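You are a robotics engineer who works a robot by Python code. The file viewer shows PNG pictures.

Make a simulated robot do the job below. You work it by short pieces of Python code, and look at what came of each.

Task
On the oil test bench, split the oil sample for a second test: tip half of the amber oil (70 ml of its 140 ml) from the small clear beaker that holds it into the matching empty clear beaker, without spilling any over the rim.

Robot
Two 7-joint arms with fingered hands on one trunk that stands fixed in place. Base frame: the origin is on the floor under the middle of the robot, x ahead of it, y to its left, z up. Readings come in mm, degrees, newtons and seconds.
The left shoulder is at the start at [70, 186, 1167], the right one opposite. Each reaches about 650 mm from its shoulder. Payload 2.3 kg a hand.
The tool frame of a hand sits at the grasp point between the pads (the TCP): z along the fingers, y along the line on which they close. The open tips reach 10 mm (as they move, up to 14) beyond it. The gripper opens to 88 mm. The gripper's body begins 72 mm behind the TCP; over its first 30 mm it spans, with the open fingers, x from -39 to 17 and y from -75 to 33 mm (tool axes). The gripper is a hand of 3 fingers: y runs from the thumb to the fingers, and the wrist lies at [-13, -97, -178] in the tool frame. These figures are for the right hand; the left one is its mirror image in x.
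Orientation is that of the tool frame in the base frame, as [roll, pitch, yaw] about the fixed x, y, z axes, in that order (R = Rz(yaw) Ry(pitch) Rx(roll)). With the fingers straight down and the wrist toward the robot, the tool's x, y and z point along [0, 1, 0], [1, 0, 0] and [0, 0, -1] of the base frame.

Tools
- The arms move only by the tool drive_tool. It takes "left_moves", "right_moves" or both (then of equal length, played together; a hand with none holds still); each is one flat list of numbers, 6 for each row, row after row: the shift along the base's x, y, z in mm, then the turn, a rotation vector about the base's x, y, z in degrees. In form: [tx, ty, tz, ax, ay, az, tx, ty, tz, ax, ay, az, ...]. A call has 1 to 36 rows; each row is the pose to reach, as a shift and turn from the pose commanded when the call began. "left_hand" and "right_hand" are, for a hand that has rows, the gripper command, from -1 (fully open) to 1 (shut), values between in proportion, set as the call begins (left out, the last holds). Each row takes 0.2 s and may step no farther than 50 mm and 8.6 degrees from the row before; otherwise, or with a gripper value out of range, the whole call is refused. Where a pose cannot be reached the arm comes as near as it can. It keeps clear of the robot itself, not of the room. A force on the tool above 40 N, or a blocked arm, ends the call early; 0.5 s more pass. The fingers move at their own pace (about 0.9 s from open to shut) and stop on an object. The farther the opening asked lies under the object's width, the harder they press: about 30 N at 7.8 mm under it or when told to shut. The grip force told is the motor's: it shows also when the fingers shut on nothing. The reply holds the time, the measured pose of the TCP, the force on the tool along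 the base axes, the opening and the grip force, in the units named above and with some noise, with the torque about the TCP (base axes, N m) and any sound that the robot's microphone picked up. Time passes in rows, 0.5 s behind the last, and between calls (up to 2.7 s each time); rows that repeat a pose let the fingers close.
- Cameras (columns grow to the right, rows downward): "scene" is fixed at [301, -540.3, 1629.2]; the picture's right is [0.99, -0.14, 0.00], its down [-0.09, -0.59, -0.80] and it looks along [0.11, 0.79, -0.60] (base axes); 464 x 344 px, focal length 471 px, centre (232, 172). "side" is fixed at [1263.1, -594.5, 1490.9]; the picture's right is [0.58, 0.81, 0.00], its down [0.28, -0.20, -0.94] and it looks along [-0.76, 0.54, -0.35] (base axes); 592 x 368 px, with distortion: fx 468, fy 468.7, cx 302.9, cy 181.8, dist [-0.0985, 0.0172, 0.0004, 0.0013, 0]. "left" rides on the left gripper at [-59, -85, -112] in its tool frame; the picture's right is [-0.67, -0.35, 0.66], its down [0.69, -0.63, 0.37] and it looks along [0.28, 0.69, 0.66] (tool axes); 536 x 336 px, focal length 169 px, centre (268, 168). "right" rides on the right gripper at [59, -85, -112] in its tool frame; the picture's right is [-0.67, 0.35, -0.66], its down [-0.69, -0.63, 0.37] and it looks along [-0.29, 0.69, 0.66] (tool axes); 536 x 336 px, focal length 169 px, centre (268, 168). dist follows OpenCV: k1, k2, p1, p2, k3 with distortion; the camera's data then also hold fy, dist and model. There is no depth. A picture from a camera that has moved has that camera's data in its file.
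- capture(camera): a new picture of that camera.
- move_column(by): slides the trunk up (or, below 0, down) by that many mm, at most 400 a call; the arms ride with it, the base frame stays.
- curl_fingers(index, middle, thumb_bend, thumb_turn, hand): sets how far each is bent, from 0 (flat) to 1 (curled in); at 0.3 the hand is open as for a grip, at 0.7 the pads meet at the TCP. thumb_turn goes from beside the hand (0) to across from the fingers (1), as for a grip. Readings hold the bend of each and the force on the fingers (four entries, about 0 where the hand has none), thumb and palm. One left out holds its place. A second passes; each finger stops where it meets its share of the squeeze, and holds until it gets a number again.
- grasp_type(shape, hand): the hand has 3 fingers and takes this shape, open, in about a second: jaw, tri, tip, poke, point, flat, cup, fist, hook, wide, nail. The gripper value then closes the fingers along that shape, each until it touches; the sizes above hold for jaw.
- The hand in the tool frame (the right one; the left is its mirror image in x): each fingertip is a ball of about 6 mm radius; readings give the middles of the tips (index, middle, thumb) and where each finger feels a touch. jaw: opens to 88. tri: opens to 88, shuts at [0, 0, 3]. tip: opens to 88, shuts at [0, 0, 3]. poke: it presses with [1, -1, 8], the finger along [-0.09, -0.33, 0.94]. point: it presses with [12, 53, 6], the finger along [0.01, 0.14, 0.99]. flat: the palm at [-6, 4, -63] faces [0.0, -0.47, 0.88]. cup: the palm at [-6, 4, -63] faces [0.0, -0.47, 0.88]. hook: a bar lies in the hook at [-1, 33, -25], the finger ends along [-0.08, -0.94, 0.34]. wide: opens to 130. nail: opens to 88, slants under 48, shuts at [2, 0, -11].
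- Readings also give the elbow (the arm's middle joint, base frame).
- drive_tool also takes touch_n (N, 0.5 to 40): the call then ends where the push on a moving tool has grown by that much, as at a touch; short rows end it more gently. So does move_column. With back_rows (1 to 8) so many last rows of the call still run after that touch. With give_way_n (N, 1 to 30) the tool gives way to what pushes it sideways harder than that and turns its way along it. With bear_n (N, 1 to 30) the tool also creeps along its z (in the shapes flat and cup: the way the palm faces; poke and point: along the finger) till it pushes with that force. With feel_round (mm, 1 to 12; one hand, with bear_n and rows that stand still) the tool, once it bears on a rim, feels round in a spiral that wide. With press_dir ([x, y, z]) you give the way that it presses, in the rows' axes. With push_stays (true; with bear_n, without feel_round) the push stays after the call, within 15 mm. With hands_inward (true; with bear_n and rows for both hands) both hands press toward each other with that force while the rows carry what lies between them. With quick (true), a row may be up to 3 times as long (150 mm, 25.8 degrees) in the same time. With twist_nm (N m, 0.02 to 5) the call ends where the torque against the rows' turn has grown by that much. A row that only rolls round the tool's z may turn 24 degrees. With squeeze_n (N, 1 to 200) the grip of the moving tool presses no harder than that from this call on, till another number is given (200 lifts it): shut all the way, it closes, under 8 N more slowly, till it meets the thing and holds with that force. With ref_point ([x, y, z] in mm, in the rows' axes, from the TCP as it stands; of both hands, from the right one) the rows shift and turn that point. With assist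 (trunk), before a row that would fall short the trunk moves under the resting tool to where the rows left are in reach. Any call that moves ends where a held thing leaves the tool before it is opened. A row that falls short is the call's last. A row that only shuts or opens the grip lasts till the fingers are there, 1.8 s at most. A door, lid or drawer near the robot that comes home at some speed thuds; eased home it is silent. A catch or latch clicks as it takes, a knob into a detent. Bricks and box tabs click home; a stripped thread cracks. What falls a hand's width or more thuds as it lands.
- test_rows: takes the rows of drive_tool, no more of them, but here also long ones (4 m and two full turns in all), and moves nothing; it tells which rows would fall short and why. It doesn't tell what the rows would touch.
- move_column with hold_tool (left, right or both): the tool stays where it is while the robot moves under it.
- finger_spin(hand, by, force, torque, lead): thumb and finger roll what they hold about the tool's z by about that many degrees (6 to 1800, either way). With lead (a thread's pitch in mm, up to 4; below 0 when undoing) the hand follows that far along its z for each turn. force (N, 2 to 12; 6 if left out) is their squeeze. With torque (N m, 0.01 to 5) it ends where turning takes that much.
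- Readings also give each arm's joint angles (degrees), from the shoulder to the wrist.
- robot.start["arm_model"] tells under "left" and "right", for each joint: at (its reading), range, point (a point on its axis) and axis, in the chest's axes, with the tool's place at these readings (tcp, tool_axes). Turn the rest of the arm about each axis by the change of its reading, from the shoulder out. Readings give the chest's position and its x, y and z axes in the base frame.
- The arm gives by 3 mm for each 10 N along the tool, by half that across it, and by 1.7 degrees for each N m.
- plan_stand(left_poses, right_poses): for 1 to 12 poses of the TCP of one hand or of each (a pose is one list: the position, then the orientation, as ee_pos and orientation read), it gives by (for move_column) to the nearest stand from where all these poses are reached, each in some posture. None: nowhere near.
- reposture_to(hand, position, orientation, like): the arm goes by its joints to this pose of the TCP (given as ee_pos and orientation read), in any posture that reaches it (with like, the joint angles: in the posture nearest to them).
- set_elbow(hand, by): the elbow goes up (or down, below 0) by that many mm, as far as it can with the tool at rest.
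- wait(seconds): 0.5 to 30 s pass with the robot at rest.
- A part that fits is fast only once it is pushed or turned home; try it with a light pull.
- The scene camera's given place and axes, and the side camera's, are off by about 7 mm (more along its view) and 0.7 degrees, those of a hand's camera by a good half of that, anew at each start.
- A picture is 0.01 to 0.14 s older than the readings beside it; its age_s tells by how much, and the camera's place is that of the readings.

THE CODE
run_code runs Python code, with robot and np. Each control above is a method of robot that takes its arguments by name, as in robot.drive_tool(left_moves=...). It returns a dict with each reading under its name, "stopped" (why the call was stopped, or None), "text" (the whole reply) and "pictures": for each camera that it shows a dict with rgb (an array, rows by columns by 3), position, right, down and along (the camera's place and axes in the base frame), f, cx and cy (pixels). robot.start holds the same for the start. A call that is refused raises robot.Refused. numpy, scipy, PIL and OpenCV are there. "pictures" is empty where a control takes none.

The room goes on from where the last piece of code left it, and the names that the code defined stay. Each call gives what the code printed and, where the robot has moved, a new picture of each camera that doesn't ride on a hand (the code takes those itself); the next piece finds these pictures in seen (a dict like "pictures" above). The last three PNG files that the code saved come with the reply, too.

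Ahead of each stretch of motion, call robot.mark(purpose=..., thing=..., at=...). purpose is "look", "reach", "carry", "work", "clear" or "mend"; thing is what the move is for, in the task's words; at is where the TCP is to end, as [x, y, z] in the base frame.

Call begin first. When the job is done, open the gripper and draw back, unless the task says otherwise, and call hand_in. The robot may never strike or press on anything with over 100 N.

Request:
begin()

```text
The code runs in /workdir/runs/start0.
t: 0.0
left_ee_pos: [287.5, 352.0, 1207.6]
left_orientation: [-180.0, -0.1, 90.0]
left_wrist_force: [0.0, 0.3, 0.9]
left_ft_torque: [-0.04, -0.01, 0.01]
left_grip_width: 87.7
left_gripper_force: 0.1
left_shape: jaw
left_bend: [0.3, 0.3, 0.3, 0.97]
left_finger forces: [0.1, 0.0, 0.0, 0.0, 0.0, 0.0]
left_fingertips: [[-5.1, 48.1, 1.6], [9.0, 50.9, 2.5], [-0.2, -50.0, 0.4]]
left_joint angles: [156.6, -13.7, -85.0, 104.8, -118.3, 85.2, 91.3]
left_elbow: [161.4, 154.2, 1374.9]
right_ee_pos: [344.2, -262.4, 1235.5]
right_orientation: [-179.9, -0.1, 90.0]
right_wrist_force: [-0.3, 0.4, 0.1]
right_ft_torque: [0.02, 0.0, -0.02]
right_grip_width: 87.4
right_gripper_force: 0.1
right_shape: jaw
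right_bend: [0.3, 0.3, 0.3, 0.97]
right_finger forces: [0.0, 0.0, 0.0, 0.0, 0.0, 0.1]
right_fingertips: [[5.1, 48.9, 2.1], [-9.5, 50.3, 2.6], [0.0, -49.7, 0.4]]
right_joint angles: [149.2, 64.5, 84.5, 101.3, 102.3, 102.3, -142.3]
right_elbow: [133.0, -384.1, 1266.6]
trunk travel left (down, up): [-725.0, 115.0]
chest position: [3.7, -0.9, 1166.9]
chest axes: [[1.0, 0.0002, -0.003], [-0.0002, 1.0, 0.0008], [0.003, -0.0008, 1.0]]
at 0 s; pictures: scene, side
```

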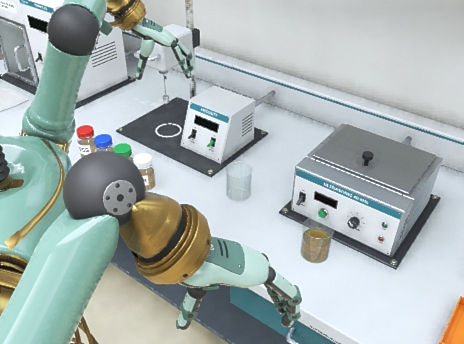

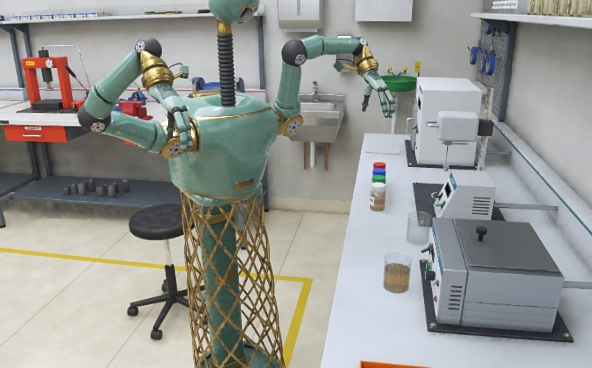

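```python
import numpy as np, cv2
from PIL import Image
st=robot.start
print(st.keys())
for k,v in st['pictures'].items():
    print(k,{a:(b if a!='rgb' else b.shape) for a,b in v.items()})
print(st['arm_model'])
def up(img,box,s,name):
    x0,y0,x1,y1=box
    im=Image.fromarray(img[y0:y1,x0:x1]).resize(((x1-x0)*s,(y1-y0)*s),Image.BICUBIC)
    im.save(name)
up(st['pictures']['scene']['rgb'],(200,140,360,280),7,'a.png')
up(st['pictures']['side']['rgb'],(350,190,470,310),8,'b.png')
```

```text
dict_keys(['stopped', 'text', 't', 'left_ee_pos', 'left_orientation', 'left_wrist_force', 'left_ft_torque', 'left_grip_width', 'left_gripper_force', 'left_shape', 'left_bend', 'left_finger forces', 'left_fingertips', 'left_joint angles', 'left_elbow', 'right_ee_pos', 'right_orientation', 'right_wrist_force', 'right_ft_torque', 'right_grip_width', 'right_gripper_force', 'right_shape', 'right_bend', 'right_finger forces', 'right_fingertips', 'right_joint angles', 'right_elbow', 'trunk travel left (down, up)', 'chest position', 'chest axes', 'pictures', 'arm_model'])
scene {'position': array([ 301. , -540.3, 1629.2]), 'right': array([ 0.9898, -0.1428,  0.    ]), 'down': array([-0.0855, -0.593 , -0.8007]), 'along': array([ 0.1143,  0.7925, -0.5991]), 'f': 471.1, 'cx': 232.0, 'cy': 172.0, 'age_s': 0.099, 'rgb': (344, 464, 3)}
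right {'position': array([ 259.3, -205. , 1347.6]), 'right': array([ 0.3476, -0.6716,  0.6544]), 'down': array([-0.6303, -0.6841, -0.3672]), 'along': array([ 0.6942, -0.2849, -0.6611]), 'f': 169.1, 'cx': 268.0, 'cy': 168.0, 'age_s': 0.02, 'rgb': (336, 536, 3)}
left {'position': array([ 203.2,  293.4, 1319.3]), 'right': array([-0.3489, -0.668 , -0.6574]), 'down': array([-0.6287,  0.6869, -0.3643]), 'along': array([ 0.695 ,  0.2862, -0.6597]), 'f': 169.1, 'cx': 268.0, 'cy': 168.0, 'age_s': 0.018, 'rgb': (336, 536, 3)}
side {'position': array([1263.1, -594.5, 1490.9]), 'right': array([0.5795, 0.815 , 0.    ]), 'down': array([ 0.2814, -0.2001, -0.9385]), 'along': array([-0.7649,  0.5438, -0.3453]), 'f': 468.0, 'cx': 302.9, 'cy': 181.8, 'fy': 468.7, 'dist': array([-0.0985,  0.0172,  0.0004,  0.0013,  0.    ]), 'model': 'radial', 'age_s': 0.101, 'rgb': (368, 592, 3)}
{'left': {'at': [156.63, -13.72, -85.02, 104.83, -118.32, 85.22, 91.33], 'range': [[-66.0, 170.0], [-23.0, 147.0], [-147.0, 147.0], [2.0, 144.0], [-164.0, 164.0], [-115.0, 115.0], [-172.0, 172.0]], 'point': [[66.5, 133.1, -0.2], [66.5, 186.8, -0.2], [92.8, 170.6, 61.1], [158.0, 155.0, 208.3], [172.2, 222.8, 225.7], [182.2, 365.9, 218.2], [215.5, 365.8, 174.5]], 'axis': [[0.0, -1.0, 0.0008], [-0.9192, 0.0003, 0.3939], [-0.3826, 0.2364, -0.8931], [-0.9076, 0.0847, 0.4112], [-0.0692, -0.9962, 0.0524], [-0.7952, 0.0234, -0.6059], [-0.6061, 0.0003, 0.7954]], 'slides': [False, False, False, False, False, False, False], 'tcp': [280.0, 353.1, 40.9], 'tool_axes': [[0.0003, 1.0, -0.0001], [1.0, -0.0003, 0.0054], [0.0054, -0.0001, -1.0]]}, 'right': {'at': [149.21, 64.5, 84.51, 101.31, 102.27, 102.26, -142.28], 'range': [[-66.0, 170.0], [-23.0, 147.0], [-147.0, 147.0], [2.0, 144.0], [-164.0, 164.0], [-115.0, 115.0], [-172.0,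 172.0]], 'point': [[66.5, -131.3, 0.0], [66.5, -185.1, 0.1], [81.6, -247.0, 25.5], [129.1, -381.6, 101.7], [169.4, -359.7, 156.4], [239.3, -273.8, 247.9], [272.6, -273.8, 204.1]], 'axis': [[0.0, -1.0, 0.0008], [0.8605, -0.0004, -0.5094], [0.2193, -0.9023, 0.3712], [-0.8126, 0.0416, 0.5813], [0.4865, 0.5977, 0.6372], [-0.4862, 0.7912, -0.3709], [0.606, -0.0005, -0.7955]], 'slides': [False, False, False, False, False, False, False], 'tcp': [337.1, -261.2, 70.6], 'tool_axes': [[0.0006, 1.0, -0.0002], [1.0, -0.0006, 0.0052], [0.0052, -0.0002, -1.0]]}}
at 0 s; pictures: a.png, b.png
```

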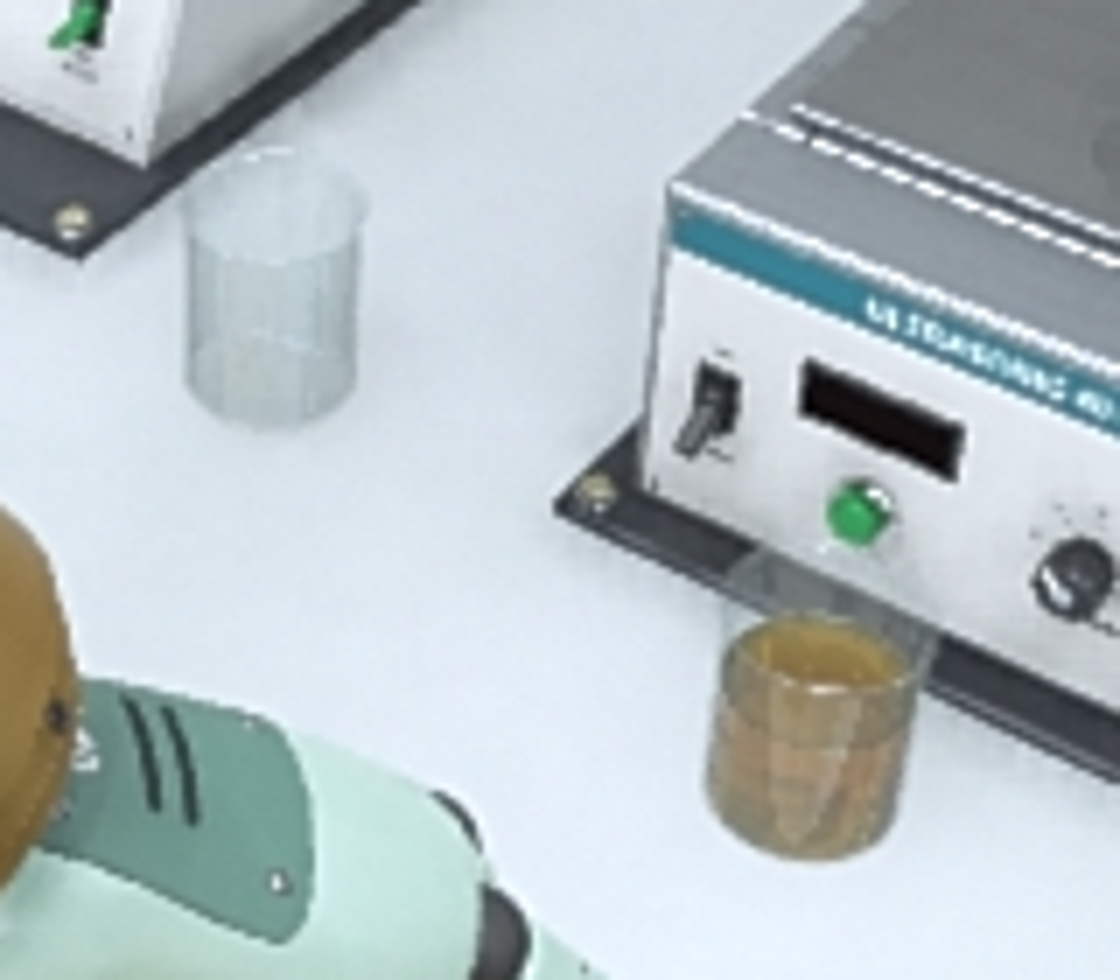

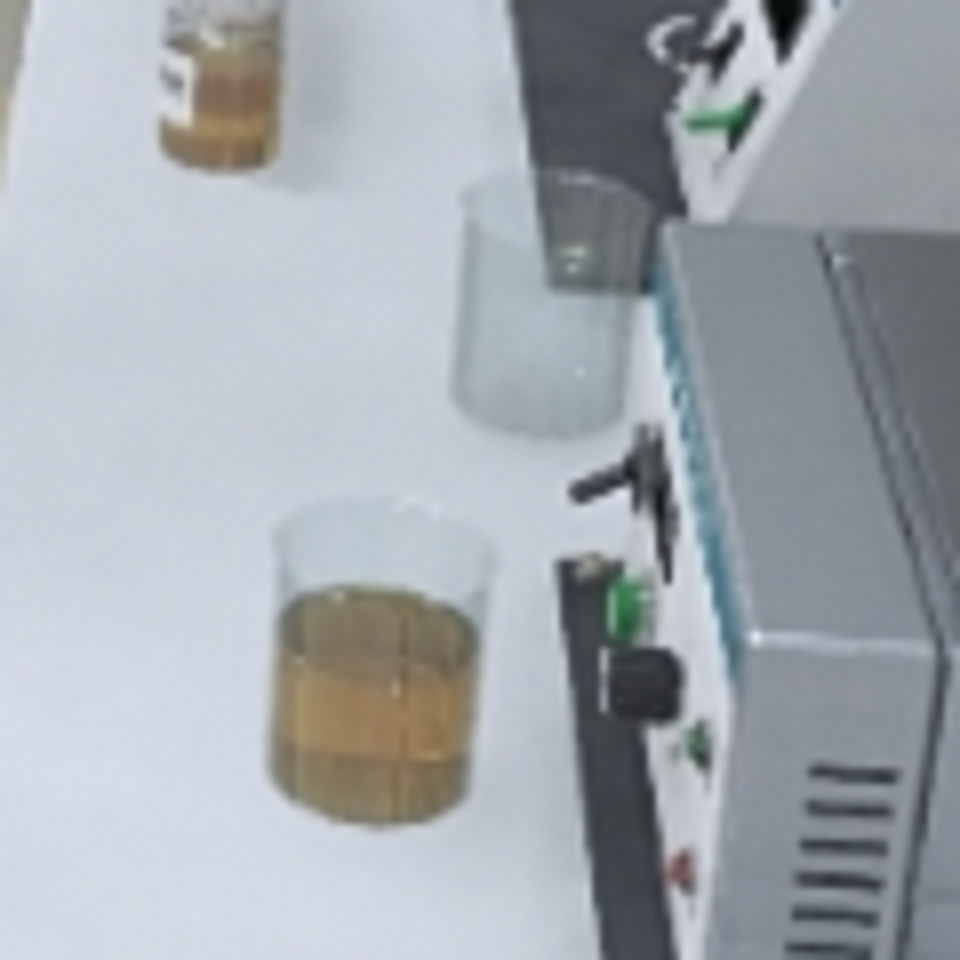

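```python
P=st['pictures']
def ray(c,u,v):
    if 'dist' in c:
        K=np.array([[c['f'],0,c['cx']],[0,c['fy'],c['cy']],[0,0,1]])
        p=cv2.undistortPoints(np.array([[[u,v]]],float),K,np.array(c['dist']))[0,0]
    else: p=[(u-c['cx'])/c['f'],(v-c['cy'])/c['f']]
    d=np.array(c['along'])+p[0]*np.array(c['right'])+p[1]*np.array(c['down'])
    return np.array(c['position'],float),d/np.linalg.norm(d)
def proj(c,X):
    X=np.atleast_2d(X)-np.array(c['position'])
    x=X@np.array(c['right']);y=X@np.array(c['down']);z=X@np.array(c['along'])
    x=x/z;y=y/z
    if 'dist' in c:
        k1,k2,p1,p2,k3=c['dist'];r2=x*x+y*y
        g=1+k1*r2+k2*r2**2+k3*r2**3
        x,y=x*g+2*p1*x*y+p2*(r2+2*x*x),y*g+p1*(r2+2*y*y)+2*p2*x*y
    return np.stack([c['cx']+c['f']*x,c['cy']+c.get('fy',c['f'])*y],1)
def tri(rs):
    A=np.zeros((3,3));b=np.zeros(3)
    for o,d in rs:
        M=np.eye(3)-np.outer(d,d);A+=M;b+=M@o
    X=np.linalg.solve(A,b)
    return X,[np.linalg.norm(np.cross(X-o,d)) for o,d in rs]
def sc(x,y): return ray(P['scene'],200+x/7,140+y/7)
def sd(x,y): return ray(P['side'],350+x/8,190+y/8)
print('full rim',tri([sc(828,618),sd(385,545)]))
print('full bot',tri([sc(803,790),sd(370,770)]))
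print('empty rim',tri([sc(275,205),sd(558,210)]))
print('empty bot',tri([sc(271,375),sd(538,392)]))
print('screw',tri([sc(596,490),sd(592,567)]))
print('screw2',tri([sc(73,220),sd(574,257)]))
print('green',tri([sc(852,518),sd(615,612)]))
print('corner',tri([sc(670,183),sd(665,228)]))
for k in ['left','right']:
    Image.fromarray(P[k]['rgb']).resize((1072,672),Image.BICUBIC).save(k+'.png')
Image.fromarray(P['scene']['rgb']).resize((1392,1032),Image.BICUBIC).save('s.png')
```

```text
full rim (array([589.60292353, 163.85844009, 929.39039608]), [np.float64(2.584876945615541), np.float64(2.584876945615535)])
full bot (array([590.61900526, 165.43404979, 850.890047  ]), [np.float64(1.7440339099706241), np.float64(1.7440339099704518)])
empty rim (array([454.47533601, 395.57088234, 929.83311779]), [np.float64(1.2952829536010062), np.float64(1.2952829536010313)])
empty bot (array([453.54728701, 394.10716254, 854.72161891]), [np.float64(2.9477219039593296), np.float64(2.947721903959216)])
screw (array([555.79738182, 307.32630078, 858.856495  ]), [np.float64(1.3523753937361087), np.float64(1.3523753937361658)])
screw2 (array([389.87879756, 487.57682438, 861.62432869]), [np.float64(0.9397443569312881), np.float64(0.9397443569314413)])
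green (array([622.72326789, 236.32513586, 898.76018289]), [np.float64(0.33326489260666775), np.float64(0.3332648926068903)])
corner (array([571.40364155, 306.63274526, 990.6983583 ]), [np.float64(0.5977775151996354), np.float64(0.5977775151998586)])
at 0 s; pictures: left.png, right.png, s.png
```

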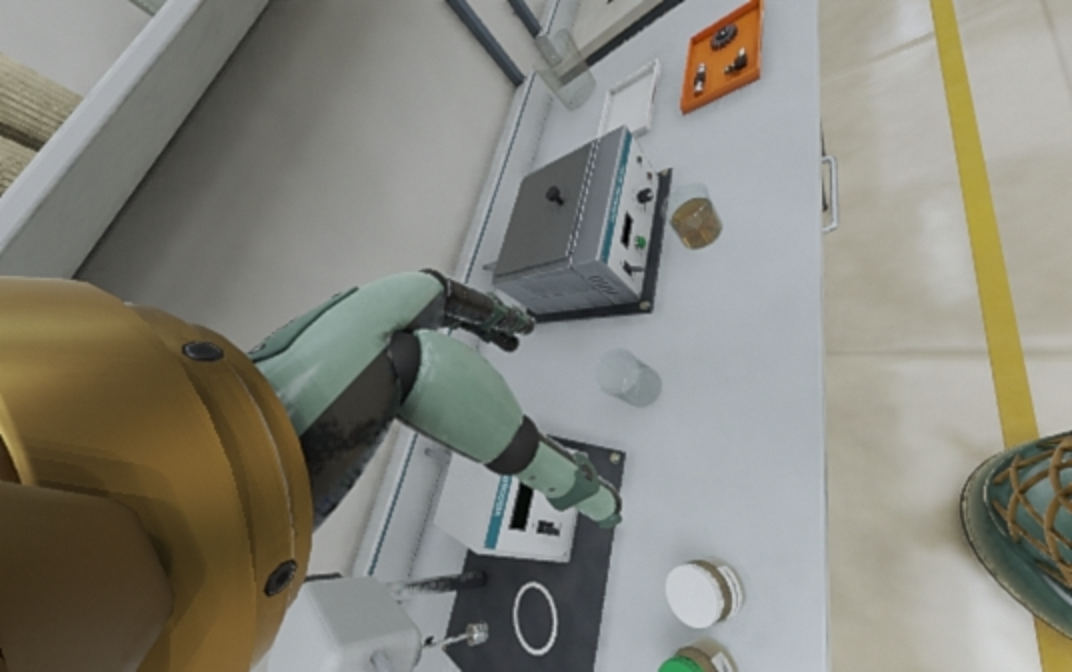

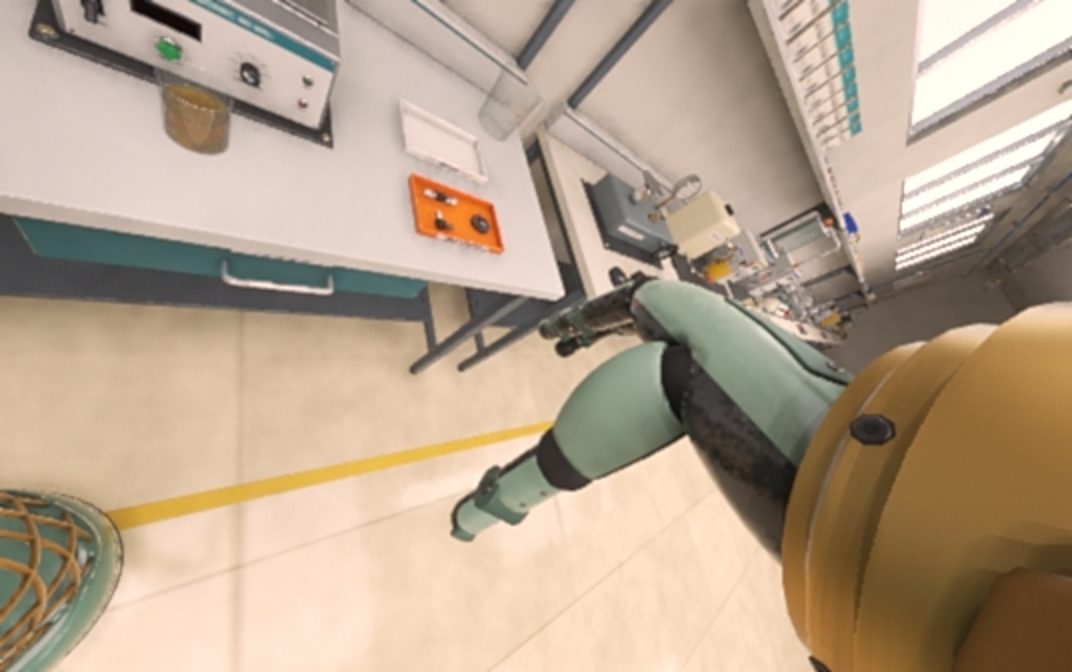

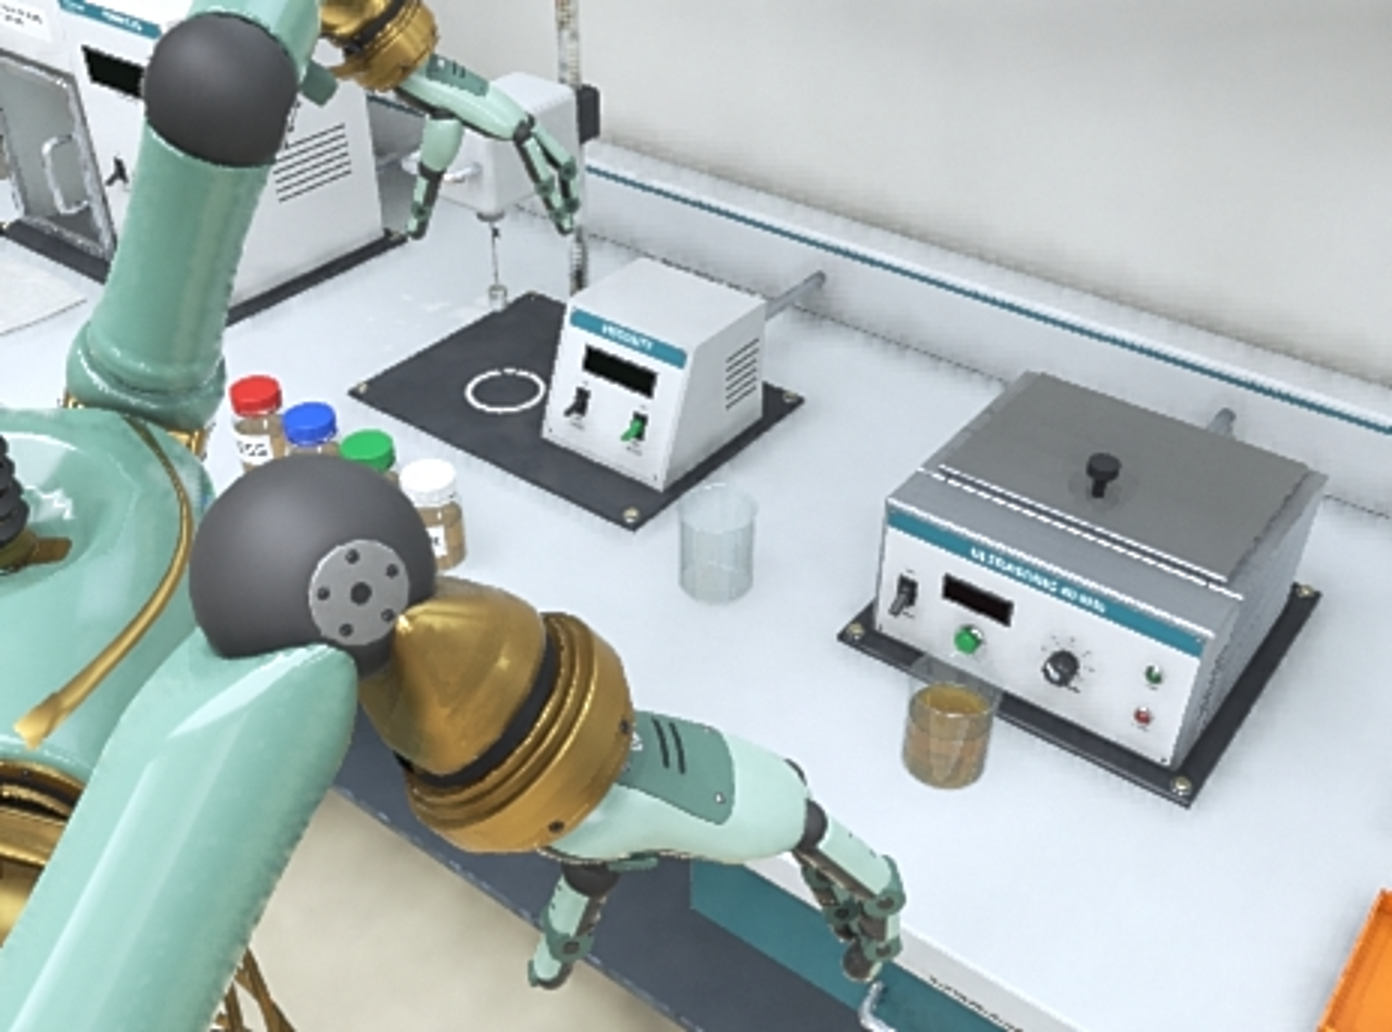

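```python
r=robot.capture(camera='scene'); print(r.keys()); print(r['text'])
def avg(cam,n=8):
    ims=[]
    for i in range(n):
        r=robot.capture(camera=cam); c=r['pictures'][cam]; ims.append(c['rgb'].astype(np.float32))
    c=dict(c); c['rgb']=np.mean(ims,0); return c
A0={k:avg(k) for k in ['scene','side','left','right']}
def upf(img,box,s,name=None,lo=None,hi=None):
    x0,y0,x1,y1=box
    im=cv2.resize(img[y0:y1,x0:x1].astype(np.float32),None,fx=s,fy=s,interpolation=cv2.INTER_CUBIC)
    if lo is not None: im=(im-lo)*255/(hi-lo)
    im=np.clip(im,0,255).astype(np.uint8)
    if name: Image.fromarray(im).save(name)
    return im
a=upf(A0['scene']['rgb'],(292,210,342,270),12,None,60,250)
b=upf(A0['scene']['rgb'],(215,150,265,210),12,None,150,250)
Image.fromarray(np.hstack([a,b])).save('a.png')
a=upf(A0['side']['rgb'],(373,242,423,302),12,None,60,230)
b=upf(A0['side']['rgb'],(395,198,445,258),12,None,80,230)
Image.fromarray(np.hstack([a,b])).save('b.png')
a=upf(A0['left']['rgb'],(325,82,375,132),10,None,40,200)
b=upf(A0['left']['rgb'],(290,165,340,215),10,None,120,200)
c=upf(A0['right']['rgb'],(73,28,123,78),10,None,40,230)
Image.fromarray(np.hstack([a,b,c])).save('c.png')
```

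```text
dict_keys(['stopped', 'text', 'taken', 'pictures'])
taken
at 0 s; pictures: a.png, b.png, c.png
```

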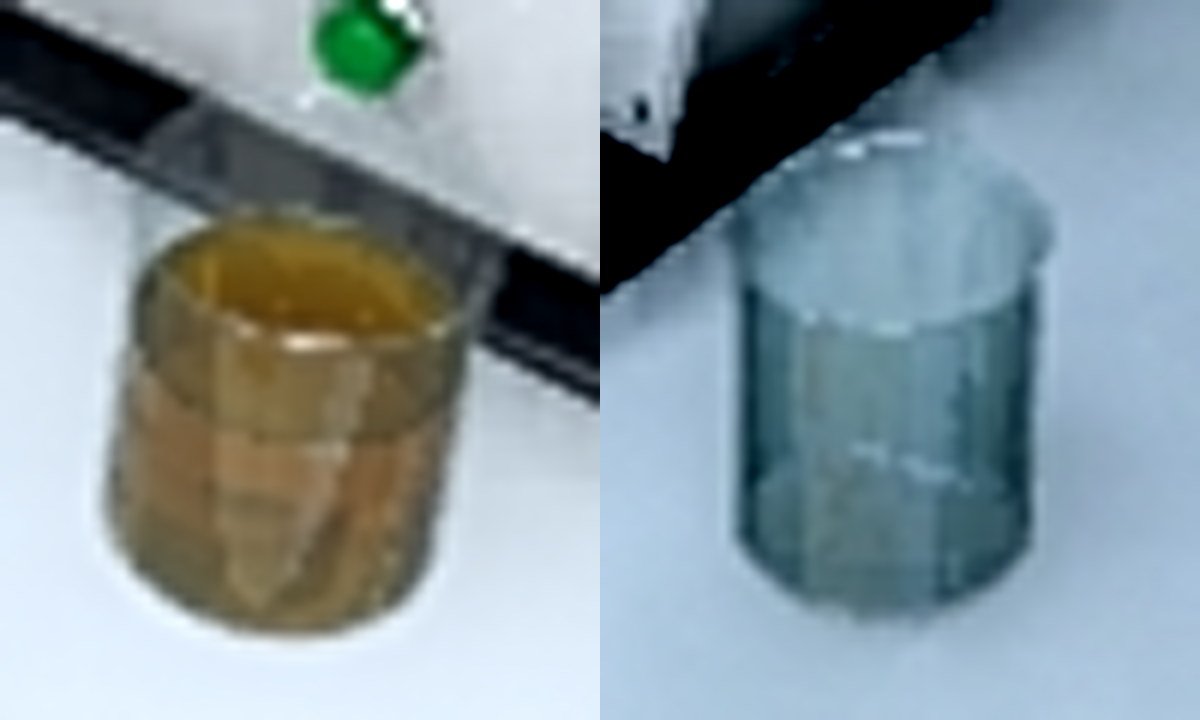

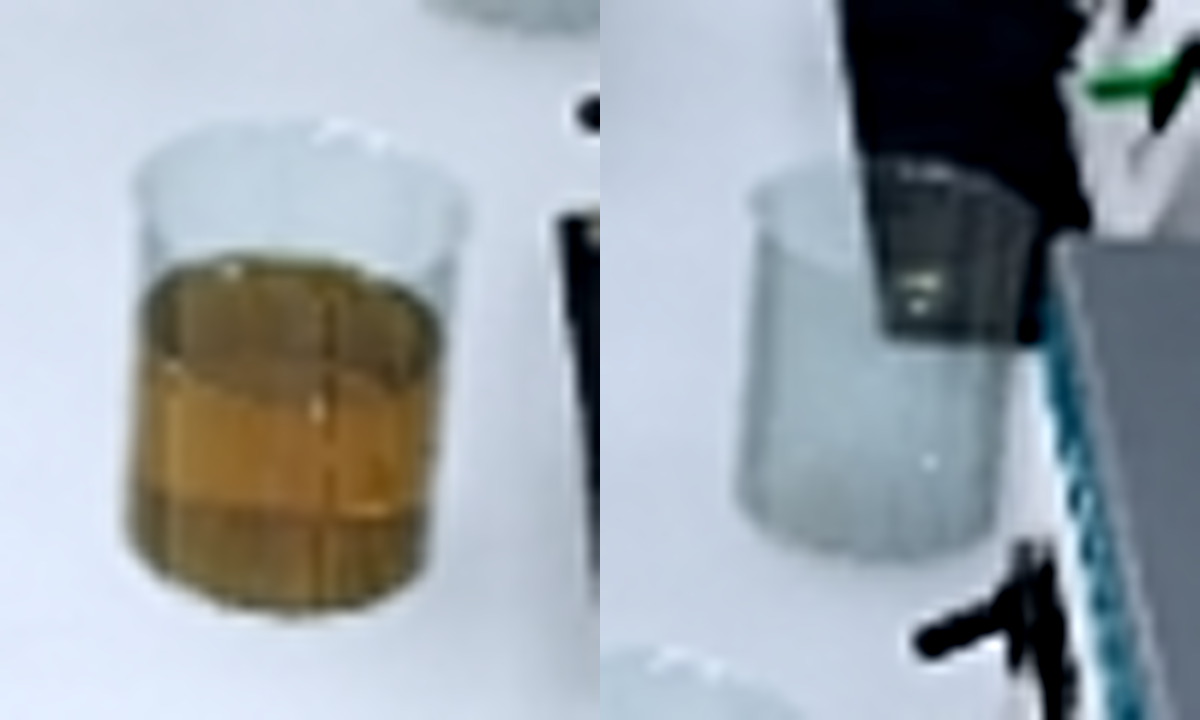

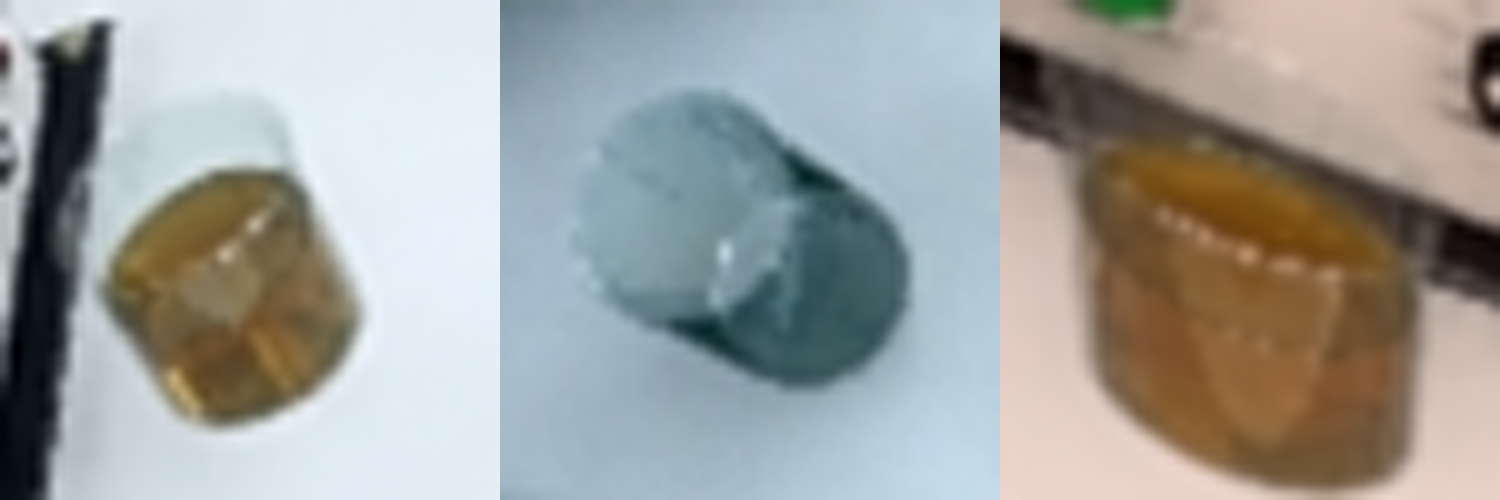

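```python
def grid(img,box,s,name=None,lo=None,hi=None,step=10,pts=None,cam=None):
    im=upf(img,box,s,None,lo,hi).copy()
    x0,y0,x1,y1=box
    for x in range((x0//step+1)*step,x1,step):
        X=int((x-x0)*s); cv2.line(im,(X,0),(X,8),(255,0,0),1); cv2.putText(im,str(x),(X-12,20),0,0.4,(255,0,0),1)
    for y in range((y0//step+1)*step,y1,step):
        Y=int((y-y0)*s); cv2.line(im,(0,Y),(8,Y),(255,0,0),1); cv2.putText(im,str(y),(10,Y+4),0,0.4,(255,0,0),1)
    if pts is not None:
        for p in pts:
            cv2.circle(im,(int(round((p[0]-x0)*s*16)),int(round((p[1]-y0)*s*16))),16,(255,0,255),-1,cv2.LINE_AA,4)
    if name: Image.fromarray(im).save(name)
    return im
grid(A0['scene']['rgb'],(100,70,464,290),4,'a.png',step=20)
grid(A0['side']['rgb'],(340,130,592,368),5,'b.png',step=20)
grid(A0['left']['rgb'],(200,0,440,336),4,'c.png',step=20);
```

```text
at 0 s; pictures: a.png, b.png, c.png
```

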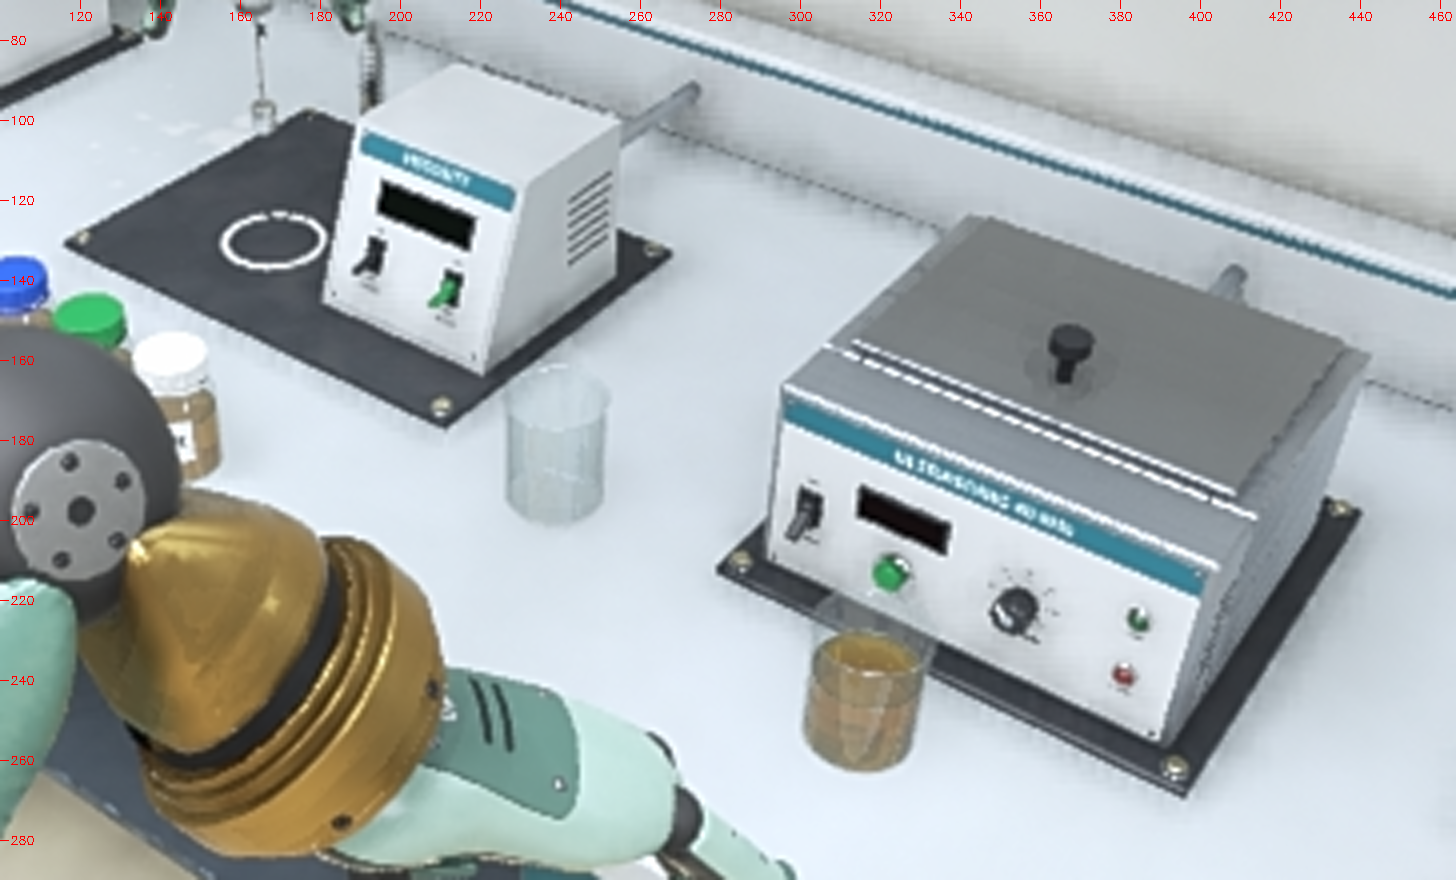

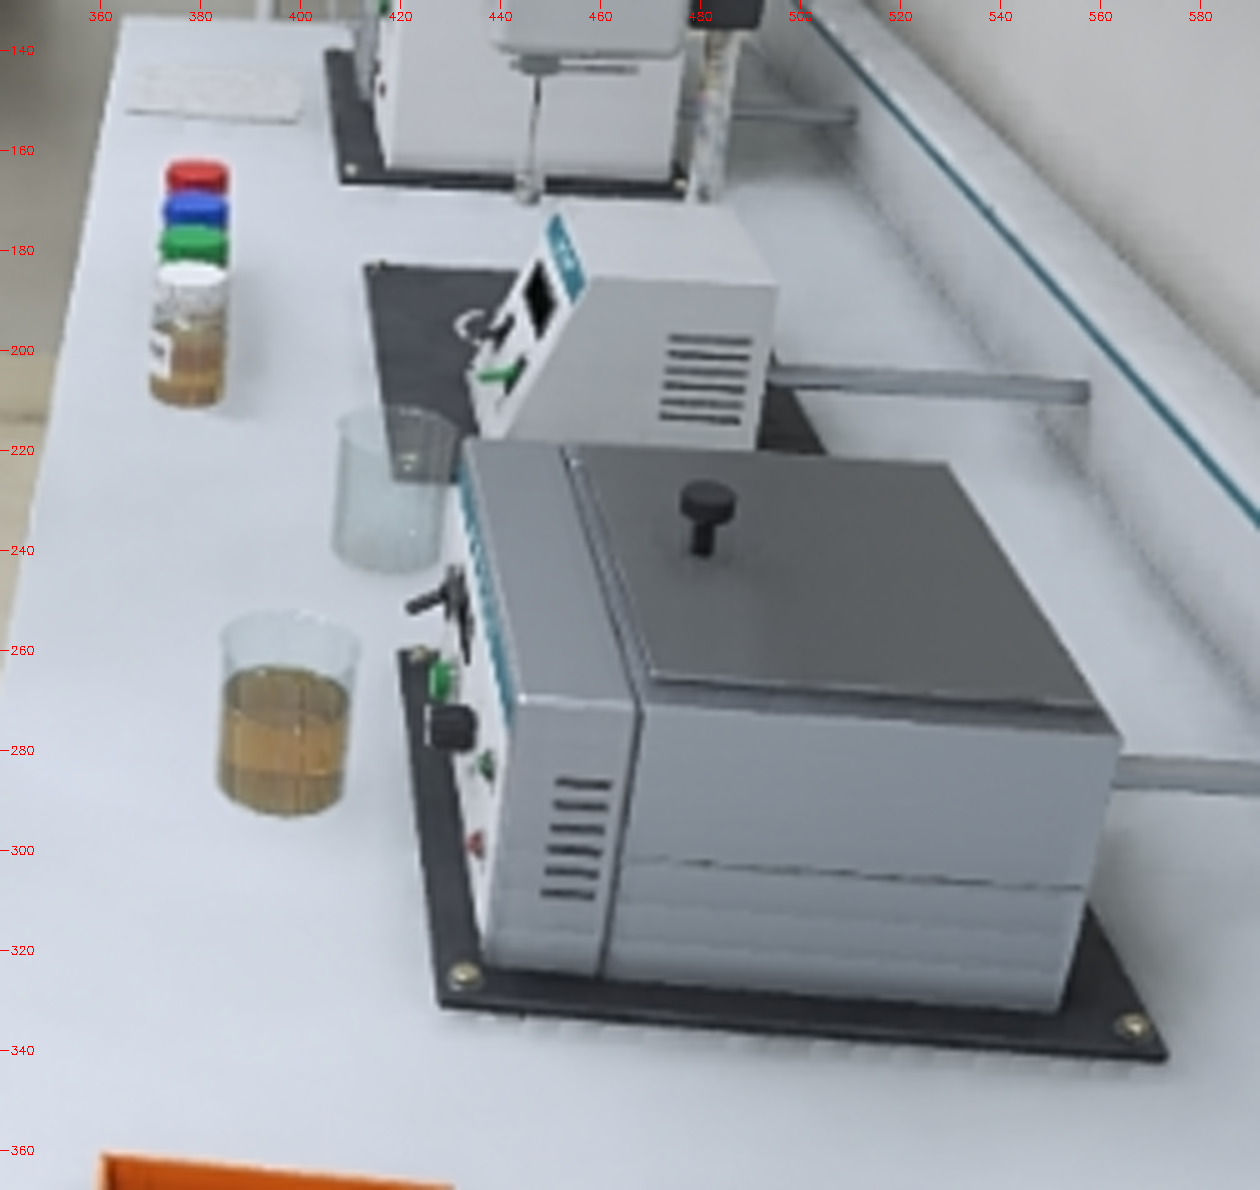

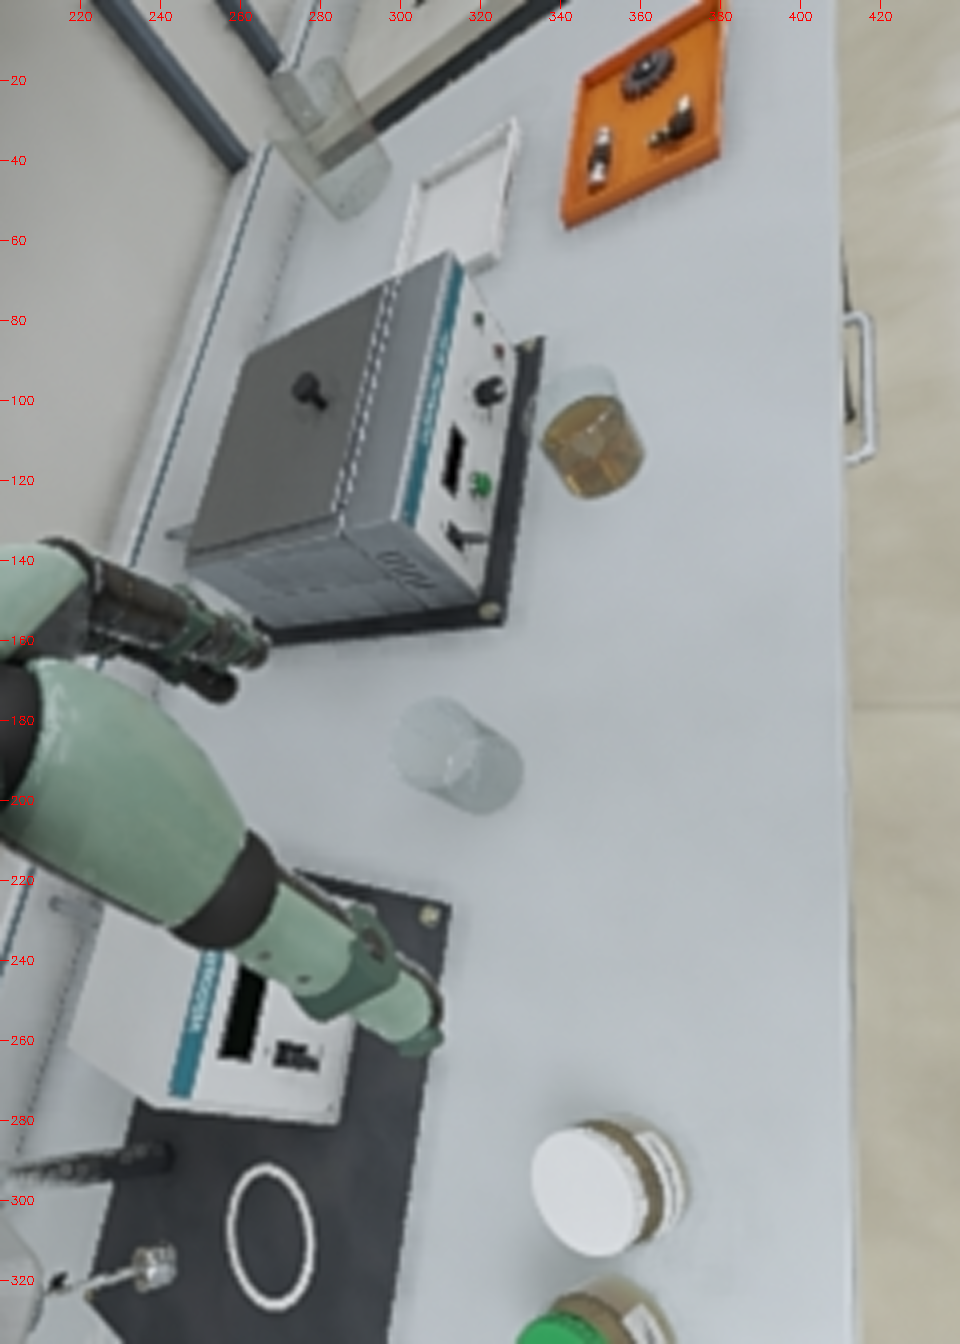

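```python
from scipy.spatial.transform import Rotation as Rot
def Rof(o): return Rot.from_euler('xyz',o,degrees=True).as_matrix()
tips={}
for h in ['left','right']:
    R=Rof(st[h+'_orientation']); tips[h]=np.array(st[h+'_ee_pos'])+np.array(st[h+'_fingertips'])@R.T
allt=np.vstack([tips['left'],tips['right']])
for k in ['scene','side']: print(k,proj(A0[k],allt).round(1))
grid(A0['right']['rgb'],(0,0,280,160),5,'a.png',step=20)
a=grid(A0['scene']['rgb'],(120,40,210,100),8,pts=proj(A0['scene'],allt))
b=grid(A0['scene']['rgb'],(160,280,320,344),8,pts=proj(A0['scene'],allt))
im=np.zeros((a.shape[0]+b.shape[0],b.shape[1],3),np.uint8); im[:a.shape[0],:a.shape[1]]=a; im[a.shape[0]:]=b
Image.fromarray(im).save('b.png')
a=grid(A0['side']['rgb'],(345,70,415,130),10,pts=proj(A0['side'],allt))
b=grid(A0['side']['rgb'],(150,105,220,165),10,pts=proj(A0['side'],allt))
Image.fromarray(np.hstack([a,b])).save('c.png')
```

```text
scene [[186.7  78.7]
 [187.6  76. ]
 [137.9  80.2]
 [282.6 313. ]
 [287.4 325.6]
 [184.3 328.4]]
side [[384.  117.5]
 [388.3 117.3]
 [362.  111. ]
 [189.3 146.8]
 [182.8 148.4]
 [169.6 136.3]]
at 0 s; pictures: a.png, b.png, c.png
```

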